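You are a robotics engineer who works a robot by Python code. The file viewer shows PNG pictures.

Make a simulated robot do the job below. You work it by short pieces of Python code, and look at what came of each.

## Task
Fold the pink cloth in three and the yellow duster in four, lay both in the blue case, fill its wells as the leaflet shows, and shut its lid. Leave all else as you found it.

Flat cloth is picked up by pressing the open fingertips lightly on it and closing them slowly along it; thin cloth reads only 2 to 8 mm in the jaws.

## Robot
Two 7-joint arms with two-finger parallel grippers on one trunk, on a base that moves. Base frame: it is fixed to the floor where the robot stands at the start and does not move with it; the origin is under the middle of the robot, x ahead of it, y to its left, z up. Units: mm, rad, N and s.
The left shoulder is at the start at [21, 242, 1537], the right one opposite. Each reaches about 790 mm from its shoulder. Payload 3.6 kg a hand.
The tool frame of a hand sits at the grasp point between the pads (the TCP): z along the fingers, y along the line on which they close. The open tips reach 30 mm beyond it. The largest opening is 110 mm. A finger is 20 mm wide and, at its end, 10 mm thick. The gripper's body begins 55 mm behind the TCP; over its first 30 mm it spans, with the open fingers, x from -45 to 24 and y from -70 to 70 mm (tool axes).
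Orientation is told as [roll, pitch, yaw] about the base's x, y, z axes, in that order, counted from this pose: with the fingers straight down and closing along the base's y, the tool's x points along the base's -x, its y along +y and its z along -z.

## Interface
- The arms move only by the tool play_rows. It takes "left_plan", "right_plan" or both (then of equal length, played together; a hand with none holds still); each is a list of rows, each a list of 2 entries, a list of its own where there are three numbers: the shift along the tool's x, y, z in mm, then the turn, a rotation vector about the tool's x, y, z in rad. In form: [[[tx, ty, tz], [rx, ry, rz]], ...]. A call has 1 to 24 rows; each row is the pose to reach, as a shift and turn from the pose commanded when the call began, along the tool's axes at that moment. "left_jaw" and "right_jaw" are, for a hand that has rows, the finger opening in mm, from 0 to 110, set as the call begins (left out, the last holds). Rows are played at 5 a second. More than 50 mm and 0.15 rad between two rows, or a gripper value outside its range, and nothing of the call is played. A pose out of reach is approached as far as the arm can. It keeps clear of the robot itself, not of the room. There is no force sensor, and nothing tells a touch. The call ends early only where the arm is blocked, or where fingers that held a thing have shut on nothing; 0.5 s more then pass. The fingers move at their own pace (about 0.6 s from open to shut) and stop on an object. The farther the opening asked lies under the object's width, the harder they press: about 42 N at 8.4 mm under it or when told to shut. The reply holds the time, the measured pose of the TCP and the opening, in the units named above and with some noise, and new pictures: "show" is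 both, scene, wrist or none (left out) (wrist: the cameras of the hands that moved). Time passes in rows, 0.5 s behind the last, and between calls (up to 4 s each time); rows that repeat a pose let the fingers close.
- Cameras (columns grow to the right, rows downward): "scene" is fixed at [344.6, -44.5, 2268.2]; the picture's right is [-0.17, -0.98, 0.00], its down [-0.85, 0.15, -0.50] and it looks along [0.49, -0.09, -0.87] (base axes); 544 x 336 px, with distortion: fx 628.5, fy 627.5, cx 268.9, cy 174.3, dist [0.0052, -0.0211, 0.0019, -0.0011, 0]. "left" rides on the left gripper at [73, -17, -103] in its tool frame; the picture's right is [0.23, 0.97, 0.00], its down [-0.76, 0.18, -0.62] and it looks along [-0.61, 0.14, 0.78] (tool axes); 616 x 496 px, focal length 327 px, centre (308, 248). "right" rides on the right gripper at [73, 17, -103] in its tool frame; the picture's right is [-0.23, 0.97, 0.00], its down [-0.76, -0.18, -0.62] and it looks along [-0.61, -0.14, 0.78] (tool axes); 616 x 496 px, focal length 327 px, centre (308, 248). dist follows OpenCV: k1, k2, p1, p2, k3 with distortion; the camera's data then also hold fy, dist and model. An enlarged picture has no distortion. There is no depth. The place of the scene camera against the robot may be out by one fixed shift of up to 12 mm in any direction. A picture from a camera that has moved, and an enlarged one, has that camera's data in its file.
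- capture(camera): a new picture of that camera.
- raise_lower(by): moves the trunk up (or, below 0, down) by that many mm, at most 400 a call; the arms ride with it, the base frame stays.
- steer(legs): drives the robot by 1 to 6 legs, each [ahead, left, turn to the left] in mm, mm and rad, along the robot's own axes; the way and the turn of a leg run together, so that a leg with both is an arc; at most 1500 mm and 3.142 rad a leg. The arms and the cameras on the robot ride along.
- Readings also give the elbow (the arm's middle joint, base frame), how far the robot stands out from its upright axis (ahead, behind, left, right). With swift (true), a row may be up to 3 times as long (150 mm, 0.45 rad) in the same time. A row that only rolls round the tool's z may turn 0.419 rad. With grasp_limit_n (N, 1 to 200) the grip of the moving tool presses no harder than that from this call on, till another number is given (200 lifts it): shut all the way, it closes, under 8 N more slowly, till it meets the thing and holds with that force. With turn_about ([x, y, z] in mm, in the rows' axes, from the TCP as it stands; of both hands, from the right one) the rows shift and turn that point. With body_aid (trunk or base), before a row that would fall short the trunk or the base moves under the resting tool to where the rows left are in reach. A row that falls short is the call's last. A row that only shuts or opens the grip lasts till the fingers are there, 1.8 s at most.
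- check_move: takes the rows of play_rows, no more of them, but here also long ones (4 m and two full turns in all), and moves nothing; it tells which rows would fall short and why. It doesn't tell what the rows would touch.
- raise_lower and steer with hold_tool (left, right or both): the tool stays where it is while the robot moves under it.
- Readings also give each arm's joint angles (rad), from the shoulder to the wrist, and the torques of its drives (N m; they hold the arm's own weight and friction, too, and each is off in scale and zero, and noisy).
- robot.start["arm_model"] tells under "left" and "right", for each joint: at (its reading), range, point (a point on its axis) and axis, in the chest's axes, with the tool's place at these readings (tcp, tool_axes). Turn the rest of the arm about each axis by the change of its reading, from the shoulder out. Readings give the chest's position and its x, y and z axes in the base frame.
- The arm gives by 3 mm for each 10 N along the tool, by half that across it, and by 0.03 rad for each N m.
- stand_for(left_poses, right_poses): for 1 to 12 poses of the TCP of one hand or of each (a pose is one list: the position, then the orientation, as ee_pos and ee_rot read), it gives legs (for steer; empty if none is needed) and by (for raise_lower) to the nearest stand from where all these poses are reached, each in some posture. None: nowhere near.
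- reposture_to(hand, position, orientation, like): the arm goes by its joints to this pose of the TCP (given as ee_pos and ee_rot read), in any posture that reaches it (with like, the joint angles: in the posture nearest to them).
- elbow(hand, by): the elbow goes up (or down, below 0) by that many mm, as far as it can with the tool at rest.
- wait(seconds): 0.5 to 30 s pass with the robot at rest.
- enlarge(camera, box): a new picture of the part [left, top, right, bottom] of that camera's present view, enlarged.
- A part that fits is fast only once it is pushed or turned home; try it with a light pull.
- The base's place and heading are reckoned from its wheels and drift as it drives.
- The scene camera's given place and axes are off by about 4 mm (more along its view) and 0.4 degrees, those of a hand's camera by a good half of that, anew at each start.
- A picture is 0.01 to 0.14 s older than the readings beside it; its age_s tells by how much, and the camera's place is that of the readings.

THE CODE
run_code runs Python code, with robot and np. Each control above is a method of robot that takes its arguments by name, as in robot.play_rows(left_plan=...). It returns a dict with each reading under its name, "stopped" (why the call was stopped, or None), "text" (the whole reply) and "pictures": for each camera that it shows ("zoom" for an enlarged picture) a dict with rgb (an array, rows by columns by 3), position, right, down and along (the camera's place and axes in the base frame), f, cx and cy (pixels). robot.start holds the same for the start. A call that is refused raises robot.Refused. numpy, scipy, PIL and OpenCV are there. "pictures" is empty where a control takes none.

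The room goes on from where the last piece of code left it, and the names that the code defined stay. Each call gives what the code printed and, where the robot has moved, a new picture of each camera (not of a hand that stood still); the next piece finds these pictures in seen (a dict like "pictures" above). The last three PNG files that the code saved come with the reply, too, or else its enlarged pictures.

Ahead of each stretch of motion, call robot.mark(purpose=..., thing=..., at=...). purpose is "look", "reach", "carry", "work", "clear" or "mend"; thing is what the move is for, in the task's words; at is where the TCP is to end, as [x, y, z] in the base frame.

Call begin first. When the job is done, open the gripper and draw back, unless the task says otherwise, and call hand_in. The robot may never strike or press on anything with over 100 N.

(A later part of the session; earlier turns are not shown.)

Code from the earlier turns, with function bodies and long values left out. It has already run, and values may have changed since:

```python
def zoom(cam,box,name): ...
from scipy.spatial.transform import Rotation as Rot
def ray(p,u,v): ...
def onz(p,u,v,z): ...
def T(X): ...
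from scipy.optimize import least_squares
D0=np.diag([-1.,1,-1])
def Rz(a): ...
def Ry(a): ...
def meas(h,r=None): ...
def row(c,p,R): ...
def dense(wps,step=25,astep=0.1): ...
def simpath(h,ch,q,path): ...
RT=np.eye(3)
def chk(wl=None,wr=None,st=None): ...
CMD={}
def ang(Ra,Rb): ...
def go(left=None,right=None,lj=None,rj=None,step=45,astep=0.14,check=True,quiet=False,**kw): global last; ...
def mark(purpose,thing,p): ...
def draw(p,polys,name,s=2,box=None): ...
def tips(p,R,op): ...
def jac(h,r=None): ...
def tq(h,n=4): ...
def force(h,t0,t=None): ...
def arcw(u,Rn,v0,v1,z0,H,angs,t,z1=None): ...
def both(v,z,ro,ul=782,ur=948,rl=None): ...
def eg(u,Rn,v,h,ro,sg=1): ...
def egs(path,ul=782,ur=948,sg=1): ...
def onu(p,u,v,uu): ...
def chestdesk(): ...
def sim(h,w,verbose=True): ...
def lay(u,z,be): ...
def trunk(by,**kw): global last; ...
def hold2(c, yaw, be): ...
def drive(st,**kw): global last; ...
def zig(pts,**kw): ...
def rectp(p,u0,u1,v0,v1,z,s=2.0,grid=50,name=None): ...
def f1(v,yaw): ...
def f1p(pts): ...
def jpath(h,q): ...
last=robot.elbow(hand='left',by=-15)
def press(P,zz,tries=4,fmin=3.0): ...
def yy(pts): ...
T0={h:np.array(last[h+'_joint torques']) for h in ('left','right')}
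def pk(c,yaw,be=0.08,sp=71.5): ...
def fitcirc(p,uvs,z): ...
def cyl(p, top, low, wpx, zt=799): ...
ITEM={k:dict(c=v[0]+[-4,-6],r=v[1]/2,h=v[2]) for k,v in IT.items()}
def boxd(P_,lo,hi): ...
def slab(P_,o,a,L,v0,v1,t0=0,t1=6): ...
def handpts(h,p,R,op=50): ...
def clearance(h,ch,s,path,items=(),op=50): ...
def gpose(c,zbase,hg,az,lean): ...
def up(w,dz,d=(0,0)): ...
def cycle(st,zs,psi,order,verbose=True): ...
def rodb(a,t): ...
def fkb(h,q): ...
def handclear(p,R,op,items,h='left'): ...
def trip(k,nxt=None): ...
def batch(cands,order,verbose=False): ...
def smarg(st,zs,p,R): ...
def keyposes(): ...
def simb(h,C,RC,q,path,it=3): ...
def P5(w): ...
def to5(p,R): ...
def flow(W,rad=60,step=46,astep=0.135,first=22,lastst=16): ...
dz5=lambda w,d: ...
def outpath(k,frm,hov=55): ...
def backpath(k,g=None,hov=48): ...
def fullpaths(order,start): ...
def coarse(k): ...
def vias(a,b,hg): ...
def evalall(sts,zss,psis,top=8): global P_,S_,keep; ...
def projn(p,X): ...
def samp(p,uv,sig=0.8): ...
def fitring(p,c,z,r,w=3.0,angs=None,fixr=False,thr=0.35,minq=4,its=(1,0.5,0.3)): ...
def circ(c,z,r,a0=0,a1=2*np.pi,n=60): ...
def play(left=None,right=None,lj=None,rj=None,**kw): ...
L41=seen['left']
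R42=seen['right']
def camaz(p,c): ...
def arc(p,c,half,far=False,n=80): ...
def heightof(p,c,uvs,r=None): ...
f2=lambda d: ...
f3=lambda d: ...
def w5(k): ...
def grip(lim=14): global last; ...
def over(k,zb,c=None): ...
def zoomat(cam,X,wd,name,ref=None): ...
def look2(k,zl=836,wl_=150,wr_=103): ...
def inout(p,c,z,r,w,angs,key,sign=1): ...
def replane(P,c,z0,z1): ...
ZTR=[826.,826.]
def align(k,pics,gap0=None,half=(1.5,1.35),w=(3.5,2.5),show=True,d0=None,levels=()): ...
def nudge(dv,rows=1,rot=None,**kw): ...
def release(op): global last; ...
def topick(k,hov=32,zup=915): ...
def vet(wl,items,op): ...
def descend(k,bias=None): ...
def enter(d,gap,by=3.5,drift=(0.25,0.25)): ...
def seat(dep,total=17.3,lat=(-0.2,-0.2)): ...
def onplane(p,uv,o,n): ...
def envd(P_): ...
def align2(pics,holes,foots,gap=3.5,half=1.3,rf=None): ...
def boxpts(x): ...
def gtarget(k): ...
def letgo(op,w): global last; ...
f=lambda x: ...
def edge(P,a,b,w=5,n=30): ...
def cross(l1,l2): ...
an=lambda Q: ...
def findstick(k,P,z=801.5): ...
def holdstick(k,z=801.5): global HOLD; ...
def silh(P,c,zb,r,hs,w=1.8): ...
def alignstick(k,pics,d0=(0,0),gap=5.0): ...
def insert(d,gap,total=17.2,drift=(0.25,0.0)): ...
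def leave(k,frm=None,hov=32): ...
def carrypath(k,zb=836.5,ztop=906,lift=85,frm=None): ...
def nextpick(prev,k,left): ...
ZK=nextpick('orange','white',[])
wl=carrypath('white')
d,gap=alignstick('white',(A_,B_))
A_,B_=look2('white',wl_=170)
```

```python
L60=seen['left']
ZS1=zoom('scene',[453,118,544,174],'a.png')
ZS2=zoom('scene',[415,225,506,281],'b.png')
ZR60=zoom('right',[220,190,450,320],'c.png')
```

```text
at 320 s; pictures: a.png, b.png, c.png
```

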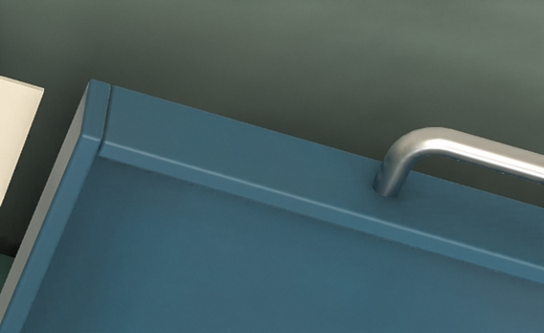

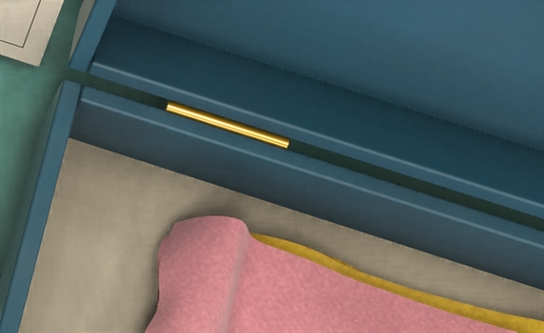

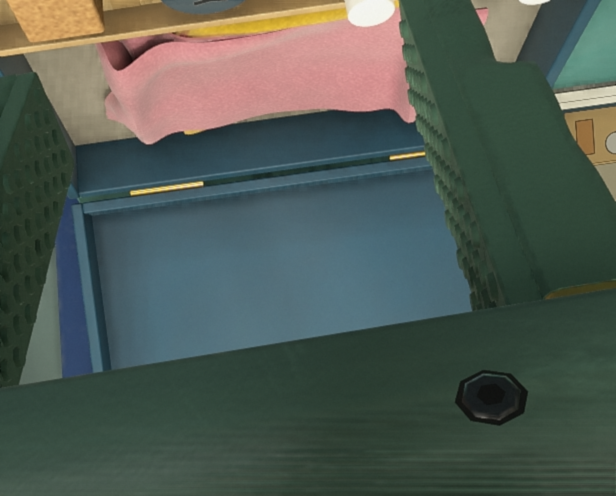

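```python
zr=842.
P1=T(onz(ZS2,62,79,zr));h1=T(onz(ZS2,167,105,zr+2));h2=T(onz(ZS2,289,145,zr+2));print('scene: case back-left',P1,'hinge',h1,h2,'inner back-left',T(onz(ZS2,81,99,zr)))
# hand frames
print('L60 front-left outer top',T(onz(L60,260,104,846)),'bottom',T(onz(L60,279,28,802.5)),'inner',T(onz(L60,277,116,846)),'hinge',T(onz(L60,549,340,847)),T(onz(L60,614,324,847)))
print('L41 hinge',T(onz(L41,47,161,847)),'case back-left',T(onz(L41,81,153,846)),'bottom',T(onz(L41,101,117,802.5)))
print('ZR60 hinge',[T(onz(ZR60,*uv,ZTR[1]+21)) for uv in ((131,193),(203,185),(390,158))],'case front',T(onz(R42,176,117,ZTR[1]+19)))
def onrad(P,uv,H,r):
    o,d=ray(P,*uv);o=T(o);d=T(d);f=lambda t:np.hypot(*(o+d*t-H)[[0,2]])-r
    from scipy.optimize import brentq
    t0=-((o-H)[[0,2]]@d[[0,2]])/(d[[0,2]]@d[[0,2]]);X=o+d*brentq(f,0,t0);return X,np.arctan2(X[0]-H[0],X[2]-H[2])
H_=np.array([(h1[0]+h2[0])/2,0,zr+2])
for Lc in (305,310,315,320): print(Lc,onrad(ZS1,(81,136),H_,Lc))
```

```text
scene: case back-left [1047.89   -5.68  842.  ] hinge [1050.51  -48.98  844.  ] [1050.38  -99.99  844.  ] inner back-left [1041.77  -15.18  842.  ]
L60 front-left outer top [730.75 -18.43 846.  ] bottom [730.28 -13.4  802.5 ] inner [737.84 -19.79 846.  ] hinge [1046.64 -106.63  847.  ] [1041.48  -54.45  847.  ]
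L41 hinge [1044.47  -45.84  847.  ] case back-left [1041.81   -8.61  846.  ] bottom [1043.64  -12.29  802.5 ]
ZR60 hinge [array([1030.97, -288.65,  839.69]), array([1034.22, -239.18,  839.69]), array([1032.18, -110.48,  839.69])] case front [ 726.86 -321.19  837.69]
305 (array([1155.74,   -7.27, 1130.25]), np.float64(0.35249199046017954))
310 (array([1150.47,   -6.37, 1137.42]), np.float64(0.32855184775490176))
315 (array([1145.38,   -5.5 , 1144.35]), np.float64(0.306130928586879))
320 (array([1140.43,   -4.65, 1151.09]), np.float64(0.28504832176142675))
at 320 s; pictures: none, as the robot has not moved
```

```python
a=0.31;e=np.array([np.sin(a),0,np.cos(a)]);n=np.array([np.cos(a),0,-np.sin(a)]);Hs=np.array([1050.4,0,844]);Lc=314
co=lambda X:np.array([(X-Hs)@e,X[1],(X-Hs)@n]).round(1)
for nm,uv in (('rim corner',(81,136)),('back corner',(92,79)),('back edge',(380,161)),('rim edge',(400,232)),('foot',(386,187))): print(nm,co(onplane(ZS1,uv,Hs+e*Lc,e)))
tf=co(onplane(ZS1,(386,187),Hs+e*Lc,e))[2]
for uv in ((445,140),(540,167),(540,154),(540,181),(403,150)): print('bar',co(onplane(ZS1,uv,Hs+n*tf,n)))
print('case depth',T(onz(L60,260,104,846)))
```

```text
rim corner [314.   -5.7   0.2]
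back corner [314.   -5.8  35.9]
back edge [ 314.  -110.7   37.3]
rim edge [ 314.  -119.7   -0.8]
foot [ 314.  -113.6   22.9]
bar [ 340.5 -124.4   22.9]
bar [ 340.7 -157.4   22.9]
bar [ 345.9 -155.3   22.9]
bar [ 335.  -159.7   22.9]
bar [ 331.4 -113.    22.9]
case depth [730.75 -18.43 846.  ]
at 320 s; pictures: none, as the robot has not moved
```

```python
HG=np.array([1044.,0,847.]);RB,TB,VB,A0=340.5,22.0,-168.0,0.31
def barat(a): return HG+RB*np.array([np.sin(a),0,np.cos(a)])+TB*np.array([np.cos(a),0,-np.sin(a)])+[0,VB,0]
def lidpose(a,gam,beta,back=0,deep=16.5):
    R=Ry(-gam)@Rz(-np.pi/2)@Ry(-beta)@D0
    return barat(a)-(deep+back)*R[:,2]-R@np.array([-0.7,0.6,0]),R
def lidarc(g0,g1,beta,a1=-np.pi/2,n=20): return [lidpose(A0+(a1-A0)*s,g0+(g1-g0)*s,beta) for s in np.linspace(0,1,n+1)]
c,Rc=chestdesk();cur=CMD['left']
for beta in (0.35,0.55,0.75):
  for g0,g1 in ((0.1,0.3),(0.2,0.55),(0.3,0.8)):
    arcp=lidarc(g0,g1,beta);pre=lidpose(A0,g0,beta,back=40)
    app=dense([cur,up(cur,60),(np.array([960,-90,1160.]),pre[1]),pre,arcp[0]],35,0.12)
    s=simb('left',c[None],Rc[None],np.array([last['left_joint angles']]),app+arcp+[lidpose(-np.pi/2,g1,beta,back=50)])
    na=len(app);print(beta,g0,g1,'err',s['err'][:na].max().round(),s['err'][na:].max().round(),s['mg'][:na,0].min(0),s['mg'][na:,0].min(0),'E',s['E'][na,0].round(),s['E'][-2,0].round(),'Wchest',(Rc.T@(s['W'][-1,0]-c)).round())
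```

```text
0.35 0.1 0.3 err 1.0 1.0 [1.24 0.4  1.77 0.33 0.83 0.03 1.55] [1.74 0.36 1.19 0.63 1.   0.03 1.44] E [ 977.  103. 1238.] [ 823.  131. 1075.] Wchest [ 269.  -79. -216.]
0.35 0.2 0.55 err 2.0 2.0 [1.24 0.4  1.77 0.33 0.91 0.03 1.54] [1.79 0.25 0.92 0.63 1.08 0.03 1.31] E [ 977.  111. 1223.] [ 809.   95. 1100.] Wchest [ 239. -123. -243.]
0.35 0.3 0.8 err 15.0 0.0 [1.24 0.03 1.77 0.33 1.76 0.03 1.86] [1.49 0.03 1.3  0.63 2.03 0.17 1.85] E [ 948.   92. 1203.] [ 721.  139. 1062.] Wchest [ 213. -161. -282.]
0.55 0.1 0.3 err 0.0 0.0 [1.24 0.53 1.77 0.29 1.16 0.13 1.86] [1.52 0.2  1.33 0.48 1.54 0.04 1.94] E [ 970.  118. 1199.] [ 807.  184. 1043.] Wchest [ 237.  -47. -240.]
0.55 0.2 0.55 err 0.0 0.0 [1.24 0.53 1.77 0.28 1.27 0.09 1.86] [1.57 0.26 1.18 0.48 1.68 0.2  1.82] E [ 970.  127. 1187.] [ 795.  162. 1051.] Wchest [ 209.  -87. -264.]
0.55 0.3 0.8 err 0.0 0.0 [1.24 0.53 1.77 0.27 1.43 0.13 1.86] [1.58 0.25 1.06 0.47 1.77 0.3  1.74] E [ 974.  140. 1178.] [ 771.  145. 1057.] Wchest [ 186. -121. -299.]
0.75 0.1 0.3 err 0.0 0.0 [1.24 0.56 1.77 0.24 1.41 0.64 1.86] [1.44 0.49 1.32 0.37 1.53 0.64 1.99] E [ 985.  162. 1173.] [ 815.  216. 1033.] Wchest [ 211.  -15. -271.]
0.75 0.2 0.55 err 0.0 0.0 [1.24 0.56 1.77 0.23 1.5  0.64 1.86] [1.5  0.44 1.16 0.36 1.63 0.66 1.88] E [ 985.  170. 1166.] [ 808.  192. 1040.] Wchest [ 187.  -50. -291.]
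0.75 0.3 0.8 err 0.0 0.0 [1.24 0.56 1.77 0.22 1.58 0.63 1.86] [1.52 0.36 1.06 0.36 1.7  0.68 1.83] E [ 987.  181. 1160.] [ 790.  176. 1044.] Wchest [ 167.  -79. -322.]
at 320 s; pictures: none, as the robot has not moved
```

```python
park2=[535,-345,965,0.3,0.65];sim('right',[P5(park2)])
for beta,g0,g1 in ((0.55,0.2,0.3),(0.55,0.25,0.5),(0.6,0.25,0.65),(0.7,0.2,0.3),(0.7,0.25,0.5),(0.45,0.3,0.6)):
    pre=lidpose(A0,g0,beta,back=40);w=[up(cur,60),(np.array([960,-90,1160.]),pre[1]),pre]+lidarc(g0,g1,beta,n=12)+[lidpose(-np.pi/2,g1,beta,back=45)]
    x=robot.check_move(left_plan=[row(meas('left'),*a) for a in w],right_plan=[row(meas('right'),*P5(park2))]*len(w));print(beta,g0,g1,len(w),x['text'][:500])
```

```text
right err 0.0 mg [1.28, 1.01, 2.35, 0.29, 1.01, 0.97, 2.47] Emin [ 240.31 -149.09 1071.24] Emax [ 251.87 -125.17 1087.77] Wmax [ 492.82 -236.24 1187.22]
0.55 0.2 0.3 17 every row is in reach
0.55 0.25 0.5 17 every row is in reach
0.6 0.25 0.65 17 every row is in reach
0.7 0.2 0.3 17 every row is in reach
0.7 0.25 0.5 17 every row is in reach
0.45 0.3 0.6 17 every row is in reach
at 320 s; pictures: scene
```

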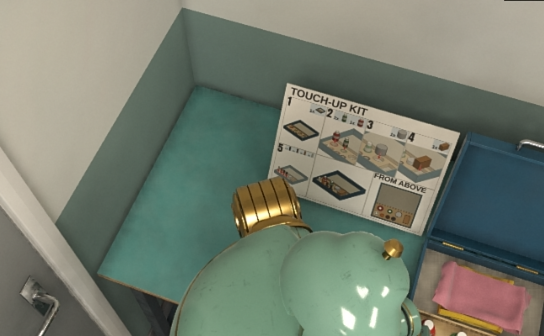

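```python
BETA,G0,G1=0.58,0.25,0.55
def flowR(W,rad,step=46,astep=0.13,first=14,lastst=12):
    """like flow, for general poses (TCP position + rotation vector relative to the first)"""
    R0_=W[0][1];X=[np.r_[p,Rot.from_matrix(R@R0_.T).as_rotvec()] for p,R in W];pts=[X[0]]
    for i in range(1,len(X)-1):
        a,b,c=X[i-1:i+2];la=np.linalg.norm((a-b)[:3]);lc=np.linalg.norm((c-b)[:3]);r=rad[i-1]
        A=b+(a-b)*min(r/la,0.5 if i>1 else 0.9);C=b+(c-b)*min(r/lc,0.5 if i<len(X)-2 else 0.9)
        for t in np.linspace(0,1,15): pts.append((1-t)**2*A+2*t*(1-t)*b+t*t*C)
    pts=np.array(pts+[X[-1]]);fine=np.vstack([np.linspace(pts[i],pts[i+1],12,endpoint=False) for i in range(len(pts)-1)]+[pts[-1:]])
    ds=np.linalg.norm(np.diff(fine[:,:3],axis=0),axis=1);da=np.linalg.norm(np.diff(fine[:,3:],axis=0),axis=1);s=np.r_[0,np.cumsum(ds)];sm=0.5*(s[1:]+s[:-1])
    v=np.minimum(step,np.minimum(first+0.5*sm,lastst+0.5*(s[-1]-sm)));tau=np.r_[0,np.cumsum(np.maximum(ds/v,da/astep)+1e-9)];n=int(np.ceil(tau[-1]));out=[]
    for t in np.linspace(0,tau[-1],n+1)[1:]:
        x=np.array([np.interp(t,tau,fine[:,j]) for j in range(6)]);out.append((x[:3],Rot.from_rotvec(x[3:]).as_matrix()@R0_))
    return out
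cur=CMD['left'];pre=lidpose(A0,G0,BETA,back=42)
wl=flowR([cur,up(cur,65),(np.array([1085,-122,1228.]),pre[1]),pre],rad=[26,50]);LIDA=0.31
vet(wl,[],28);print(np.array([p+26*R[:,2] for p,R in wl]).round())
wr=flow([to5(*CMD['right']),park2],step=22,astep=0.05,first=10,lastst=10);print(len(wr))
s=simpath('left',chestdesk(),last['left_joint angles'],wl);q=s['Q'][-1]
for a,w in zip(np.linspace(A0,-np.pi/2,11),lidarc(G0,G1,BETA,n=10)):
    s=simpath('left',chestdesk(),q,[w]*2);q=s['Q'][-1];E,W=s['E'][-1],s['W'][-1];body,_=handpts('left',*w,12)
    arm=E+(W-E)*np.linspace(0,1,8)[:,None]
    print(round(a,2),'arm-lid',(slab(arm,(1044,847),a,314,-331,-11,0,36)-58).min().round(),'body-lid',slab(body,(1044,847),a,314,-331,-11,0,36).min().round(),E.round(),W.round(),s['mg'][-1].min().round(2))
```

```text
left err 0.0 mg [1.24, 0.54, 1.75, 0.32, 1.38, 0.26, 1.88] Emin [ 799.07  143.59 1018.41] Emax [ 978.39  301.4  1180.93] Wmax [1116.9    24.28 1373.28]
15 {'lid': 26}
[[ 765.  -47.  871.]
 [ 765.  -47.  899.]
 [ 785.  -52.  936.]
 [ 818.  -62.  965.]
 [ 851.  -71.  994.]
 [ 884.  -80. 1024.]
 [ 917.  -89. 1053.]
 [ 950.  -98. 1082.]
 [ 983. -107. 1112.]
 [1016. -116. 1141.]
 [1049. -125. 1170.]
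 [1086. -134. 1194.]
 [1124. -142. 1198.]
 [1147. -147. 1194.]
 [1162. -150. 1190.]]
9
0.31 arm-lid 91.0 body-lid 38.0 [ 972.  137. 1178.] [1126.  -54. 1331.] 0.67
0.12 arm-lid 75.0 body-lid 44.0 [ 947.  130. 1154.] [1059.  -54. 1348.] 0.6
-0.07 arm-lid 57.0 body-lid 49.0 [ 917.  120. 1133.] [ 990.  -54. 1352.] 0.46
-0.25 arm-lid 47.0 body-lid 53.0 [ 880.  114. 1113.] [ 922.  -54. 1344.] 0.32
-0.44 arm-lid 44.0 body-lid 52.0 [ 844.  118. 1092.] [ 855.  -54. 1325.] 0.28
-0.63 arm-lid 47.0 body-lid 51.0 [ 821.  132. 1074.] [ 793.  -54. 1294.] 0.31
-0.82 arm-lid 51.0 body-lid 48.0 [ 812.  150. 1061.] [ 738.  -54. 1252.] 0.34
-1.01 arm-lid 57.0 body-lid 46.0 [ 810.  164. 1053.] [ 691.  -54. 1202.] 0.37
-1.19 arm-lid 70.0 body-lid 43.0 [ 808.  171. 1049.] [ 654.  -54. 1144.] 0.39
-1.38 arm-lid 84.0 body-lid 40.0 [ 805.  172. 1048.] [ 627.  -54. 1082.] 0.38
-1.57 arm-lid 99.0 body-lid 37.0 [ 797.  167. 1049.] [ 613.  -54. 1016.] 0.36
at 320 s; pictures: none, as the robot has not moved
```

```python
mark('clear','white stick',CMD['left'][0]+[0,0,55])
release(28)
mark('reach','lid of the blue case',lidpose(A0,G0,BETA)[0])
play(left=wl,right=wr)
L61=seen['left']
ZH=zoomat('left',barat(A0),330,'a.png')
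ZR61=zoomat('right',np.array([800,-170,835.]),260,'b.png')
ZS3=zoom('scene',[400,250,544,336],'c.png')
```

```text
open 27.8 None
t 323.7
left p [1156.11 -135.7  1210.6 ] dp [-0.12 -0.34 -0.85] drot(mrad) [ 3.92 -5.56  1.23] open 27.8 q [1.018, 0.375, -0.154, 1.408, 1.283, -2.112, 0.169] elb [ 991.94  159.05 1186.2 ]
right p [ 523.98 -347.14  981.8 ] dp [0.54 1.44 0.88] drot(mrad) [-1.23 -1.42 -4.49] open 60.2 q [0.209, 0.653, 0.002, 1.667, 1.85, -1.857, -0.532] elb [ 246.89 -148.23 1088.1 ]
at 324 s; pictures: scene, right, left, a.png, b.png, c.png
```

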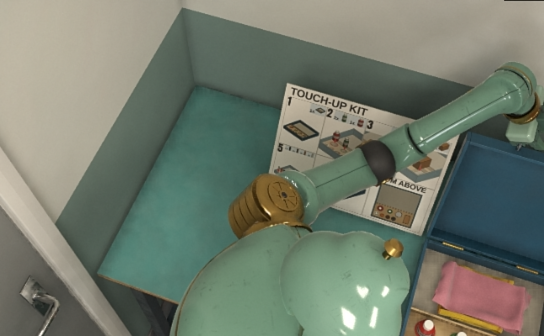

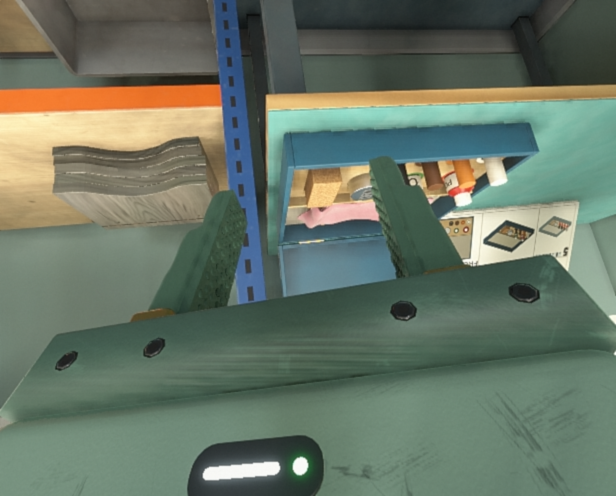

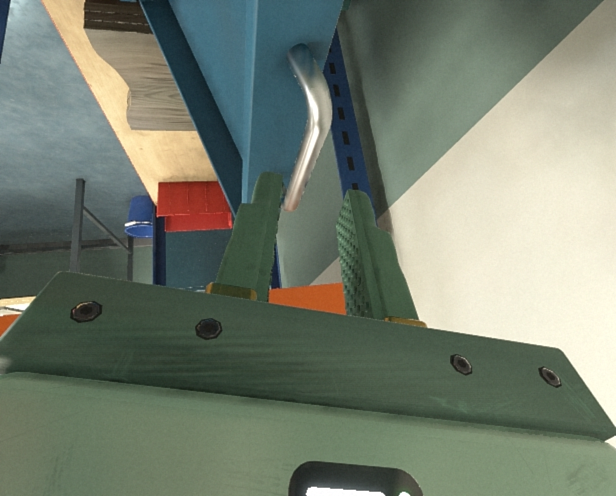

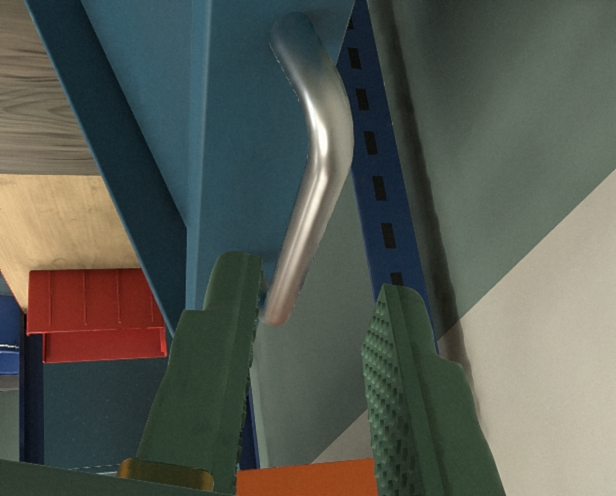

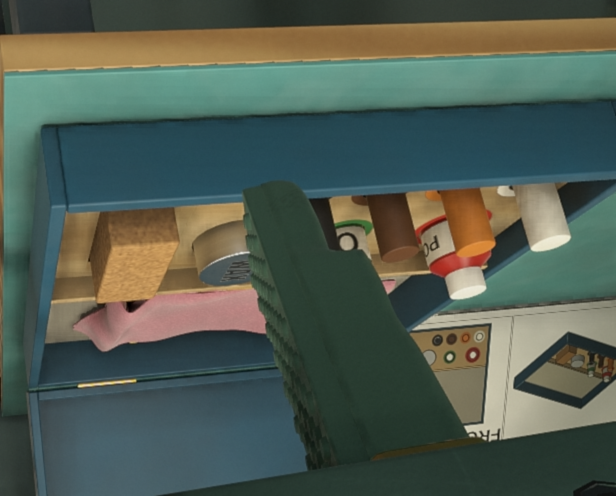

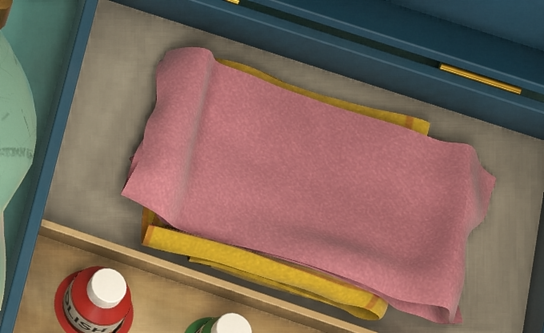

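```python
def lp(r,v,t,a=None,H=None):
    a=A0 if a is None else a;H=HG if H is None else H
    return H+r*np.array([np.sin(a),0,np.cos(a)])+t*np.array([np.cos(a),0,-np.sin(a)])+[0,v,0]
def lidpolys(a=None,H=None):
    f=lambda r,v,t:lp(r,v,t,a,H)
    return [([f(314,-60,0),f(314,-331,0),f(314,-331,36),f(314,-60,36)],(255,255,0)),([f(314,-331,0),f(0,-331,0),f(0,-323,0),f(306,-323,0),f(306,-60,0),f(306,-323,0)],(255,255,0)),
            ([f(314,-118,TB),f(330,-118,TB),f(RB,-130,TB),f(RB,-212,TB),f(330,-224,TB),f(314,-224,TB),f(330,-224,TB),f(RB,-212,TB),f(RB,-130,TB),f(330,-118,TB)],(255,0,0))]
draw(L61,lidpolys(),'a.png',s=3,box=(120,0,420,280))
ZH2=zoom('left',[215,10,385,147],'b.png');ZH3=zoom('left',[200,120,370,257],'c.png')
```

```text
at 324 s; pictures: a.png, b.png, c.png
```

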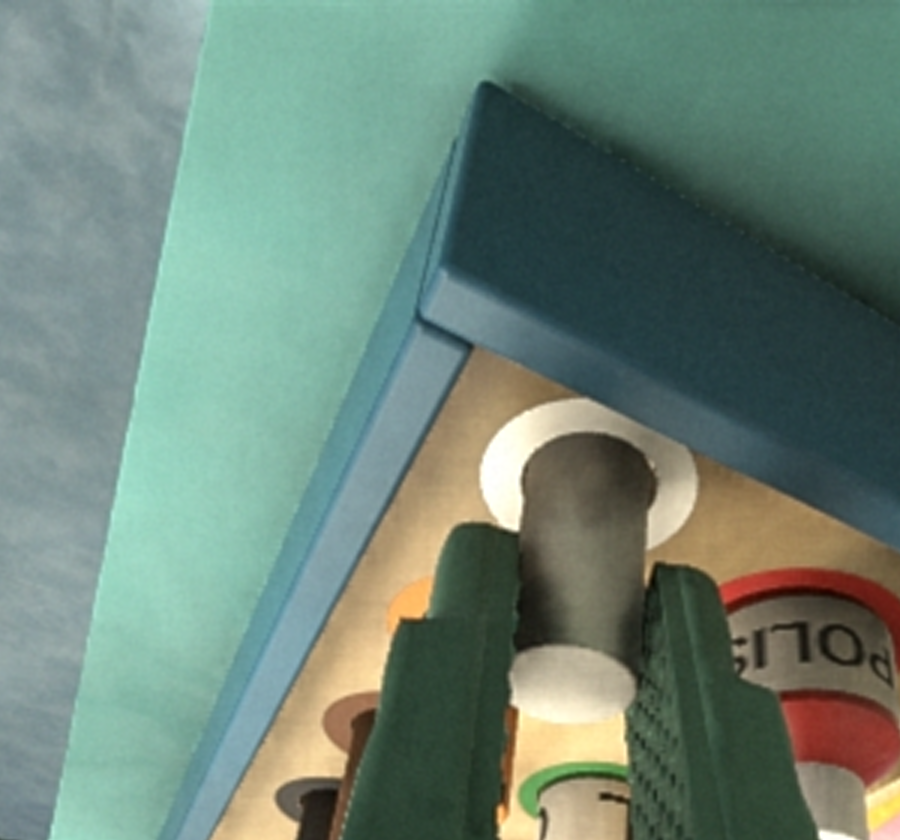

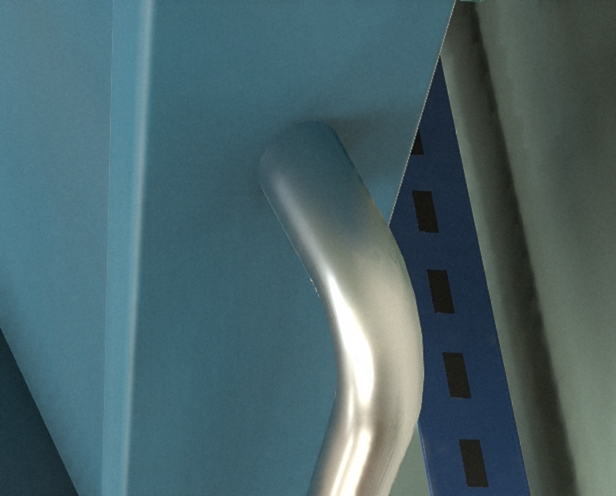

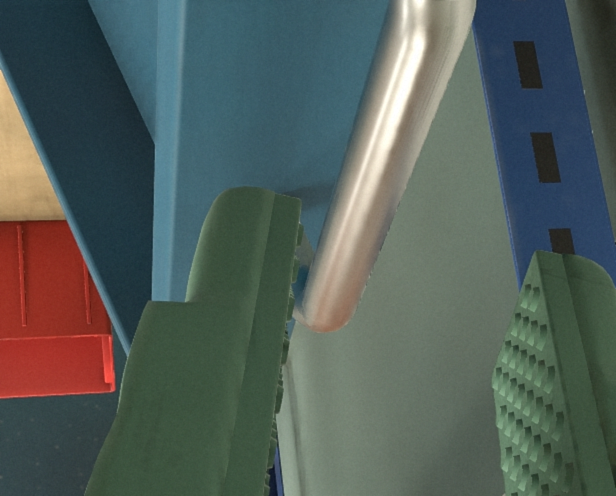

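```python
L61=seen['left'];R61=seen['right']
def linedist(P,A,B,uvs):
    a,b=projn(P,np.array([A,B]));t=(b-a)/np.linalg.norm(b-a);return (np.array(uvs,float)-a)@np.array([-t[1],t[0]])*327/P['f']
E_rim=edge(ZH2,(149,10),(127,480),6);E_back=edge(ZH2,(453,8),(392,215),4);E_in=edge(L61,(143,8),(228,200),3);E_bl=edge(ZH3,(378,40),(312,270),5);E_br=edge(ZH3,(455,70),(362,290),5);print(E_rim,E_back,E_in,E_bl,E_br)
def res(x):
    a,Lr,dep,rb,tb,vf,vr=x;f=lambda r,v,t:lp(r,v,t,a);o=T(np.array(L61['position']));out=[]
    out+=list(linedist(ZH2,f(Lr,-80,0),f(Lr,-250,0),E_rim));out+=list(linedist(ZH2,f(Lr,-80,dep),f(Lr,-250,dep),E_back))
    out+=list(linedist(L61,f(100,vr,0),f(300,vr,0),E_in))
    mid=np.array([(E_bl[0]+E_br[0])/2,(E_bl[1]+E_br[1])/2]);out+=list(linedist(ZH3,f(rb,-130,tb),f(rb,-210,tb),mid))
    out+=list((projn(ZH2,f(Lr,vf,tb))-[301,153])*327/ZH2['f'])
    out+=[(dep-36.5)/1.5,(rb-Lr-26.5)/1.5,(vf+118)/2.5,(vr+331)/5,(Lr-314)/3]
    return np.array(out)
s=least_squares(res,[0.31,314,36,340.5,22,-118,-331]);print(s.x,round(s.x[0],4),s.fun.round(1))
a,Lr,dep,rb,tb,vf,vr=s.x;print('bar',lp(rb,VB,tb,a),'model',barat(A0))
wd=np.abs(linedist(ZH3,lp(rb,-130,tb,a),lp(rb,-210,tb,a),[np.mean(E_bl,0),np.mean(E_br,0)])).sum();X=lp(rb,-172,tb,a);print('bar dia',wd/327*((RT@X-L61['position'])@L61['along']))
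A0s,RBs,TBs=A0,RB,TB
draw(L61,lidpolys(),'a.png',s=3,box=(120,0,420,280))
```

```text
(array([151.95,  10.14]), array([126.64, 479.98])) (array([453.62,   8.18]), array([392.05, 215.02])) (array([143.47,   7.79]), array([227.65, 200.16])) (array([376.23,  39.49]), array([317.57, 271.6 ])) (array([452.54,  68.96]), array([363.96, 290.83]))
[   0.31  313.58   34.    339.46   18.84 -119.56 -336.58] 0.3134 [-0.8  0.4  0.2  0.4  1.3  0.5  0.5 -0.5 -0.2 -0.1 -1.7 -0.4 -0.6 -1.1 -0.1]
bar [1166.56 -168.   1164.12] model [1168.82 -168.   1164.56]
bar dia 9.75457312689875
at 324 s; pictures: a.png
```

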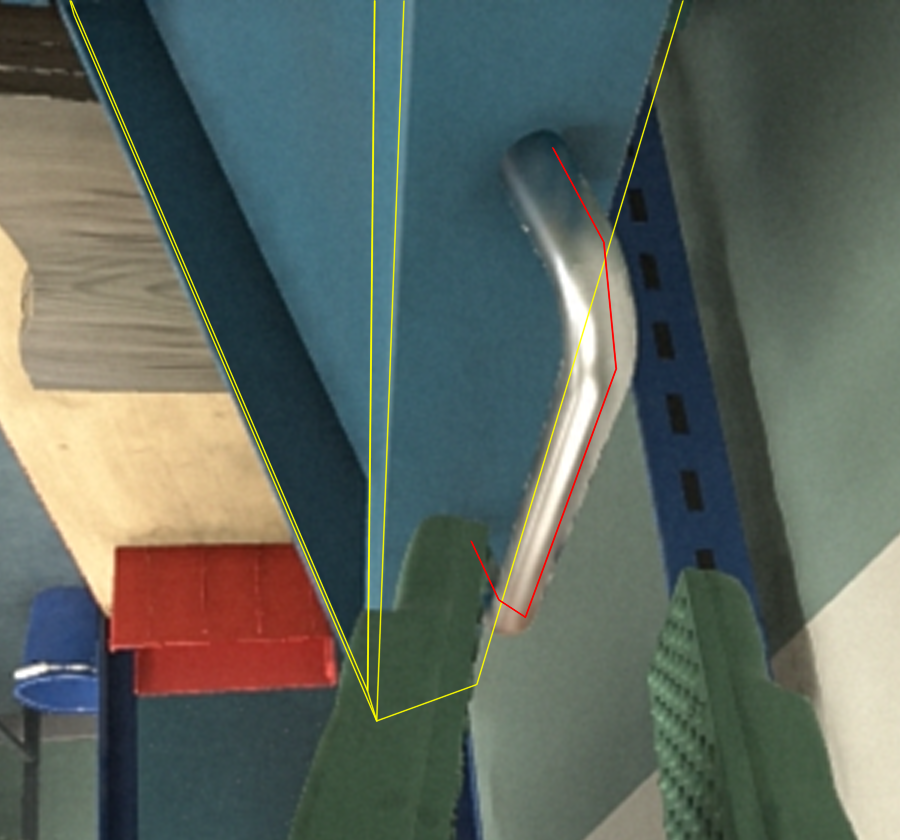

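```python
A0,RB,TB=0.3128,339.0,19.2;VB=-170.0
gp=lidpose(A0,G0,BETA);gp=(gp[0]+[0,0,0.5],gp[1])
play(left=flowR([CMD['left'],gp],rad=[],first=16,lastst=8))
r=robot.capture(camera='left');L62=r['pictures']['left']
ZH4=zoom('left',[190,90,430,283],'a.png')
draw(L62,lidpolys(),'b.png',s=3,box=(120,20,420,320))
```

```text
t 324.6
left p [1162.62 -161.21 1175.  ] dp [-0.06 -0.84 -1.99] drot(mrad) [ 4.2  -3.88  2.18] open 27.8 q [1.014, 0.344, -0.194, 1.281, 1.155, -1.92, 0.042] elb [ 984.8   151.27 1183.  ]
at 325 s; pictures: scene, left, a.png, b.png
```

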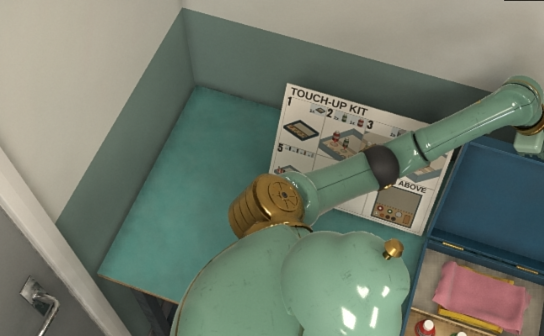

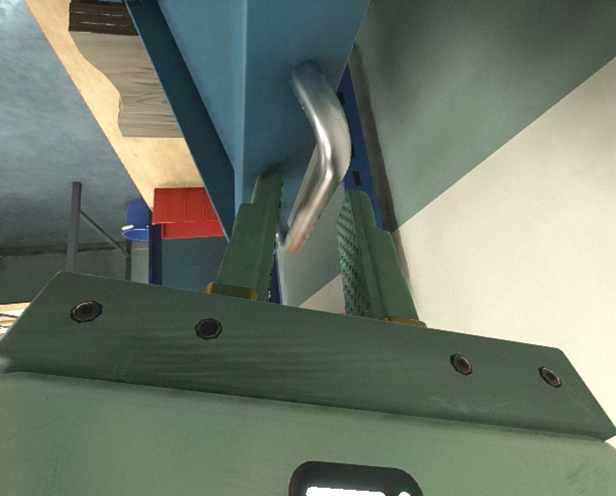

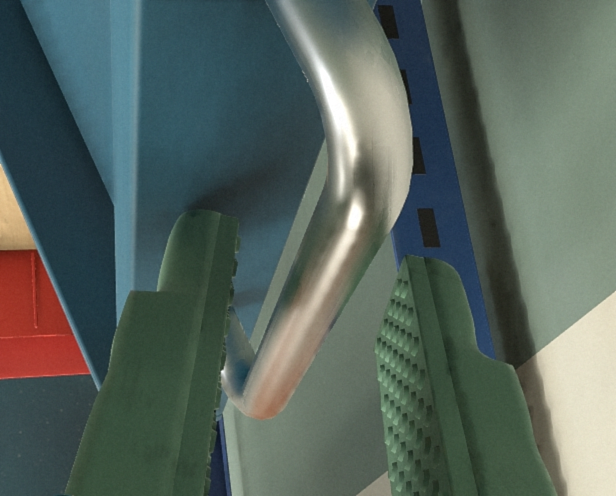

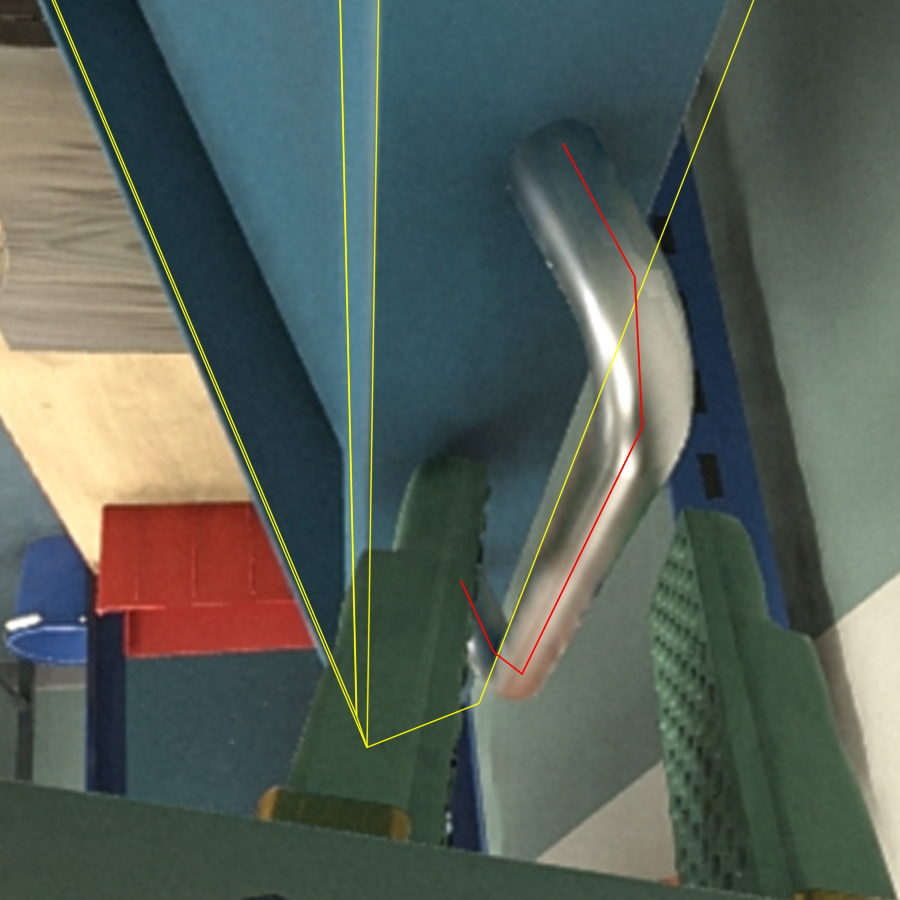

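```python
E2l=edge(ZH4,(312,215),(255,355),6);E2r=edge(ZH4,(372,260),(298,380),6)
def tang(P,uv,c):
    o,d=ray(P,*uv);o=T(o)[[0,2]];d=T(d)[[0,2]];d/=np.linalg.norm(d);return abs(np.cross(d,c-o))
f=lambda x:np.array([tang(P,uv,x[:2])-x[2] for P,Es in ((ZH3,(E_bl,E_br)),(ZH4,(E2l,E2r))) for E in Es for uv in E])
s=least_squares(f,[1166,1164,5]);print(s.x,s.fun.round(2),'model',barat(A0))
p,R=meas('left');B=np.array([s.x[0],VB,s.x[1]]);t=R.T@(B-p);vv_=R.T@np.array([0,1.,0]);t=t-vv_*(t[0]+0.7)/vv_[0];print('bar on the pad centre line, tool axes',t)
BAR=B.copy()
```

```text
[1167.5  1161.92    4.94] [ 0.34 -0.89 -0.04 -0.23  0.15  0.4   0.22  0.05] model [1166.59 -170.   1163.64]
bar on the pad centre line, tool axes [-0.7   1.43 17.01]
at 325 s; pictures: none, as the robot has not moved
```

```python
grip(24)
Z_=zoom('left',[190,90,430,283],'a.png')
```

```text
t 325.8 None open 9.7
left p [1160.77 -161.61 1175.3 ] dp [-1.92 -1.23 -1.69] drot(mrad) [ 7.56 -1.87 -6.41] open 9.7 q [1.018, 0.342, -0.194, 1.278, 1.162, -1.927, 0.042] elb [ 984.53  149.95 1183.9 ]
at 326 s; pictures: scene, left, a.png
```

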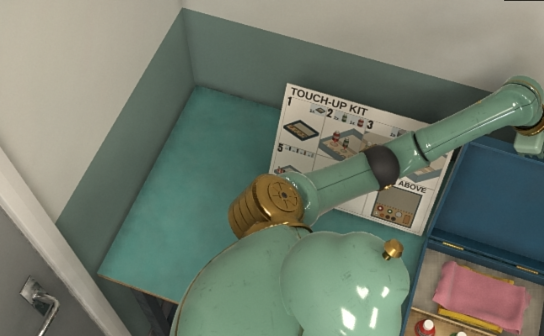

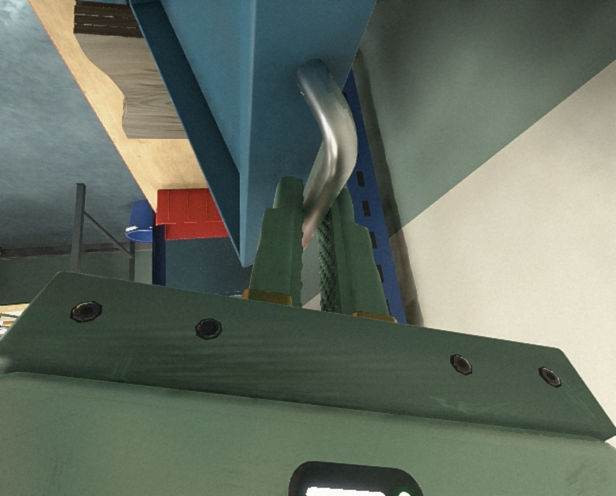

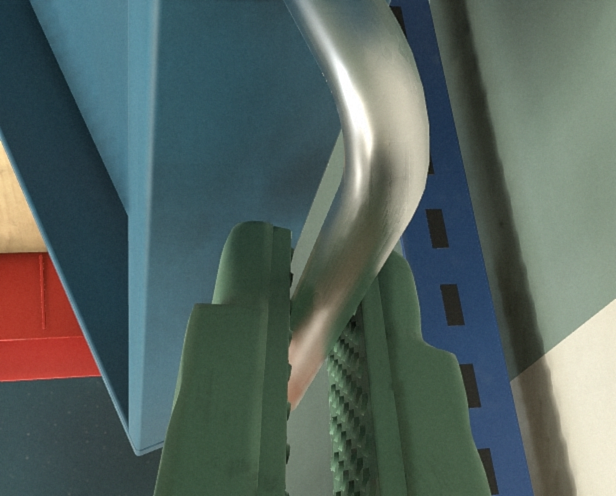

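```python
p,R=meas('left');T0['left']=np.array(last['left_joint torques']);tb_=R.T@(BAR-p);vv_=R.T@np.array([0,1.,0]);tb_=tb_-vv_*(tb_[0]+0.7)/vv_[0];print(tb_)
VB=(p+R@tb_)[1];rad0=np.hypot(*(BAR-HG)[[0,2]]);th0=np.arctan2(BAR[0]-HG[0],BAR[2]-HG[2]);thc=-np.pi/2+np.arcsin(20.5/rad0);print(rad0,th0,thc,VB)
def arcpose(th,extra=0.0):
    s=(th-th0)/(thc-th0);R=Ry(-(G0+(G1-G0)*min(s,1)))@Rz(-np.pi/2)@Ry(-BETA)@D0
    B=HG+(rad0+extra)*np.array([np.sin(th),0,np.cos(th)])+[0,VB+0.7,1.8]
    return B-R@tb_,R
the=thc+25/rad0;n=23;x=np.linspace(0,1,400);v=np.minimum(1,np.minimum(0.25+x*5,0.25+(1-x)*4));tau=np.r_[0,np.cumsum(1/v[1:])];xs=np.interp(np.linspace(0,tau[-1],n+1)[1:],tau,x)
wl=[arcpose(th0+(the-th0)*s,0.7*min(1,6*s,6*(1-s))) for s in xs];print(np.linalg.norm(np.diff([CMD['left'][0]]+[w[0] for w in wl],axis=0),axis=1).round())
print(arcpose(th0)[0]-CMD['left'][0]);sim('left',wl)
mark('work','lid of the blue case',arcpose(thc)[0])
play(left=wl)
Z_=zoom('left',[150,60,450,302],'a.png')
ZR62=zoom('right',[260,95,560,265],'b.png')
```

```text
[-0.7   3.27 17.89]
338.2675166462818 0.37373898078816414 -1.5101562469314305 -171.93681993240372
[12. 13. 18. 24. 31. 35. 35. 35. 35. 35. 35. 35. 35. 35. 35. 35. 34. 29. 23. 19. 15. 12.  9.]
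[-1.96 -0.48  0.04]
left err 0.0 mg [1.73, 0.38, 1.12, 0.46, 1.61, 0.32, 1.76] Emin [ 816.94  129.89 1061.18] Emax [ 982.02  155.43 1179.51] Wmax [1111.15  -56.72 1351.94]
t 330.8
left p [ 696.99 -162.23  902.3 ] dp [-1.52 -1.39 -2.72] drot(mrad) [-14.4   -1.78   6.91] open 9.7 q [0.565, -0.026, -1.443, 1.492, 0.304, -1.826, 1.244] elb [ 813.13  153.94 1059.  ]
at 331 s; pictures: scene, left, a.png, b.png
```

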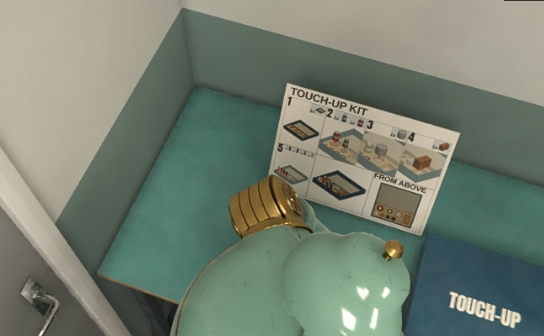

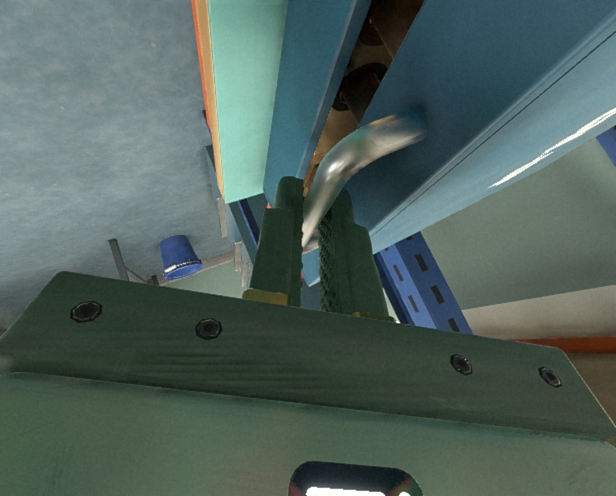

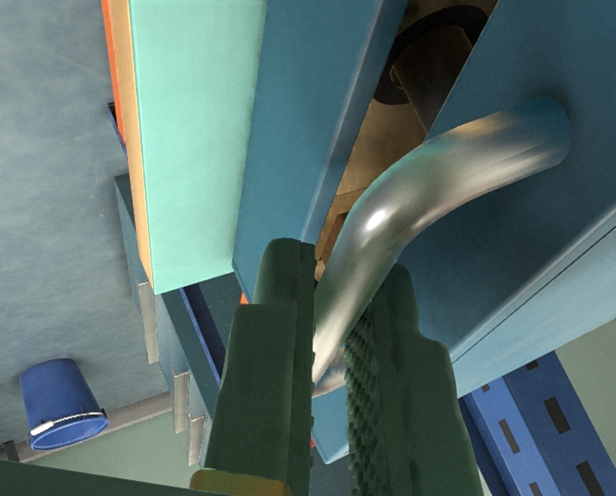

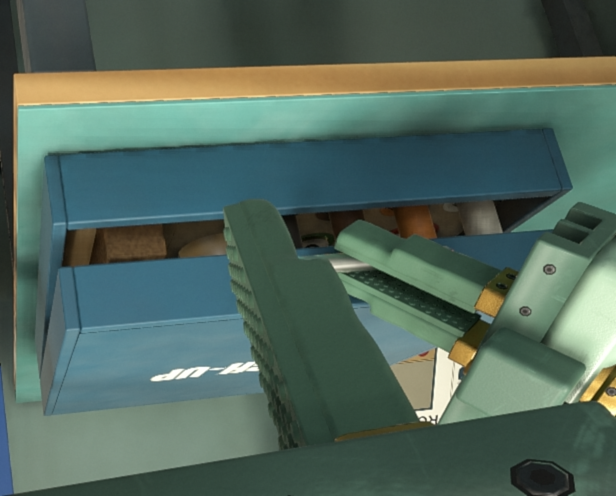

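```python
X0=T(onz(ZR62,58,154,ZTR[1]-24.5));print(X0)
pl=lambda uv:onplane(ZR62,uv,X0,np.array([1.,0,0]))
e1=edge(ZR62,(75,229),(215,220),5);e2=edge(ZR62,(75,266),(215,256),5);e3=edge(ZR62,(90,327),(230,316),4);print(e1,e2)
print([pl(uv).round(1) for uv in (e1[0],e1[1],e2[0],e2[1],(68,222),(78,330))])
print('case corner now/before',projn(ZR62,T(onz(ZR61,42,126,ZTR[1]-24.5))))
```

```text
[ 729.15 -321.32  794.19]
(array([ 74.99, 228.87]), array([214.94, 219.09])) (array([ 75.01, 266.11]), array([214.93, 255.02]))
[array([ 729.2, -317.8,  841.2]), array([ 729.2, -238.4,  841.1]), array([ 729.2, -320.6,  863.2]), array([ 729.2, -242.5,  863. ]), array([ 729.2, -321. ,  836.8]), array([ 729.2, -323.7,  899.4])]
case corner now/before [ 50.88 152.31]
at 331 s; pictures: none, as the robot has not moved
```

```python
T0['left']=np.array(last['left_joint torques']);p0=meas('left')[0]
wl=[arcpose(the-dz/rad0) for dz in (7,15,21,25,28,30)]
play(left=wl);print('moved',meas('left')[0]-p0,'force',force('left',T0['left'])[:3])
Z_=zoom('left',[150,20,450,262],'a.png')
ZR63=zoom('right',[260,95,560,265],'b.png')
ZR64=zoom('right',[262,118,365,201],'c.png')
```

```text
t 332.1
left p [ 694.28 -162.55  876.5 ] dp [-1.4  -1.7   1.47] drot(mrad) [-12.42  -2.75   8.98] open 9.7 q [0.559, -0.051, -1.482, 1.384, 0.248, -1.744, 1.264] elb [ 805.11  151.21 1058.2 ]
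moved [ -2.71  -0.32 -25.8 ] force [ 3.16  3.57 12.27]
at 332 s; pictures: scene, left, a.png, b.png, c.png
```

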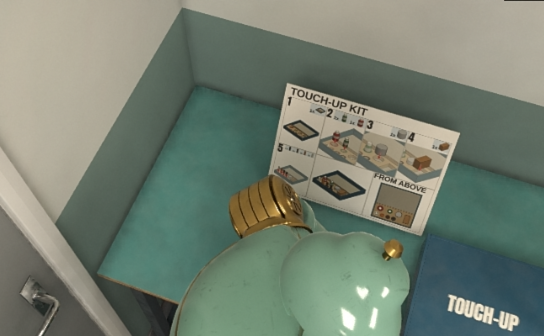

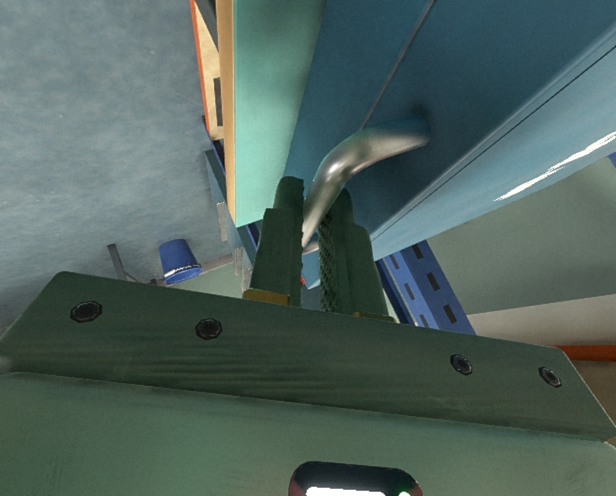

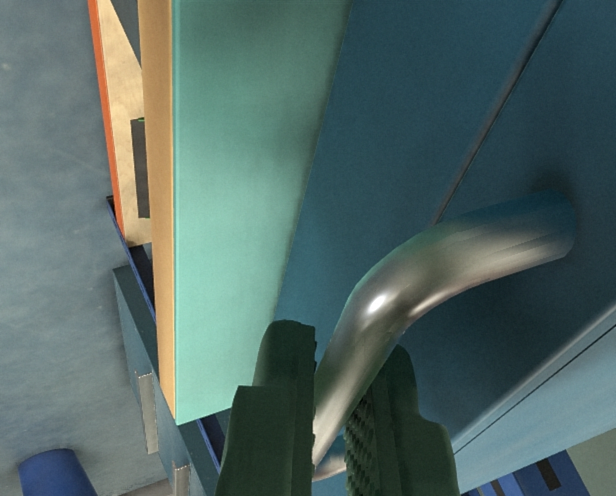

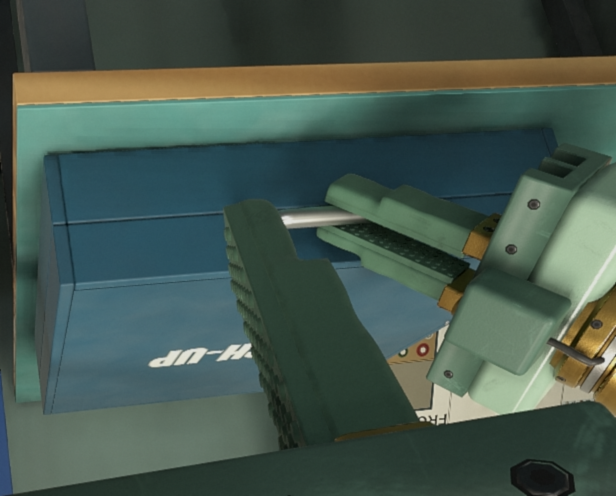

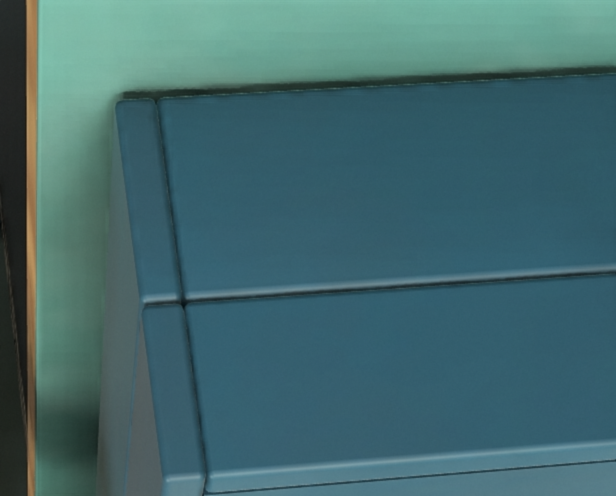

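```python
p,R=meas('left');Rc_=CMD['left'][1];pc=CMD['left'][0]+[0,0,3.5]
w1=[(pc,Rc_)]+[(pc-Rc_[:,2]*s,Rc_) for s in (10,26,48)]
end=P5([690,10,1000,-1.25,0.4]);w2=flowR([w1[-1],(w1[-1][0]+[-8,40,45],Rc_),end],rad=[30],first=26,lastst=10)
s=sim('left',w1+w2);print(len(w2));chk(wl=w1+w2)
mark('clear','lid of the blue case',end[0])
release(19)
play(left=w1,quiet=True)
play(left=w2,lj=70)
ZR65=zoom('right',[260,95,560,265],'a.png')
r=robot.capture(camera='left');ZL65=r['pictures']['left']
Zs=zoom('scene',[380,200,544,336],'b.png')
```

```text
left err 0.0 mg [1.01, 0.36, 1.09, 0.09, 2.28, 0.33, 1.66] Emin [ 696.98  152.73 1015.11] Emax [ 807.52  316.67 1058.17] Wmax [ 664.23   87.65 1193.43]
8
left hand would fall short: row 6, 7, 8, 9, 10, 11, 12 (row 6: the arm would meet the robot's body; short by 21.0 mm and 0.035 rad; the last pose is in reach with the trunk moved by 150.0 mm; with body_aid the robot looks for a place from which the rows are in reach)
open 18.5 None
Traceback (most recent call last):
  File "code228", line 9, in <module>
    play(left=w2,lj=70)
    ~~~~^^^^^^^^^^^^^^^
  File "code147", line 9, in play
    return go(left=pad(left),right=pad(right),lj=lj,rj=rj,step=49.5,astep=0.149,**kw)
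  File "code27", line 29, in go
    raise RuntimeError('CHECK n=%d: '%n+x['text'])
RuntimeError: CHECK n=8: left hand would fall short: row 2, 3, 4, 5, 6, 7, 8 (row 2: the arm would meet the robot's body; short by 22.0 mm and 0.035 rad; the last pose is in reach with the trunk moved by 150.0 mm; with body_aid the robot looks for a place from which the rows are in reach)
at 334 s; pictures: scene, left
```

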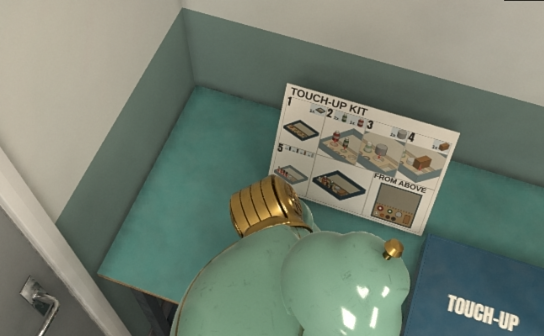

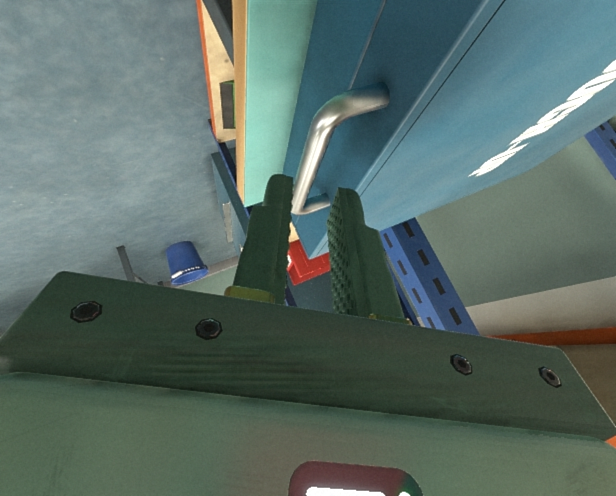

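```python
cur=CMD['left'];end=P5([770,-90,1000,-1.35,0.42]);w2=flowR([cur,(cur[0]+[12,6,48],Ry(0.15)@cur[1]),end],rad=[25],first=22,lastst=10)
sim('left',w2);print(np.array([p+26*R[:,2] for p,R in w2]).round())
mark('clear','lid of the blue case',end[0])
play(left=w2,lj=70)
ZR65=zoom('right',[260,95,560,265],'a.png')
Zs=zoom('scene',[380,200,544,336],'b.png')
ZR66=zoom('right',[455,105,558,188],'c.png')
```

```text
left err 0.0 mg [1.43, 0.39, 1.15, 0.36, 1.89, 0.45, 1.71] Emin [ 804.14  173.69 1028.23] Emax [ 821.53  226.53 1046.98] Wmax [ 751.28   -6.4  1191.75]
[[ 690. -146.  917.]
 [ 701. -139.  942.]
 [ 718. -128.  957.]
 [ 735. -116.  969.]
 [ 752. -105.  981.]
 [ 763.  -97.  989.]
 [ 771.  -92.  995.]]
t 336.0
left p [ 768.67  -82.25 1015.4 ] dp [ 0.45 -0.21 -2.86] drot(mrad) [ 5.28 -0.7  -3.47] open 70.3 q [0.274, 0.054, -0.731, 2.145, 0.967, -2.403, 1.279] elb [ 803.15  227.86 1028.1 ]
at 336 s; pictures: scene, left, a.png, b.png, c.png
```

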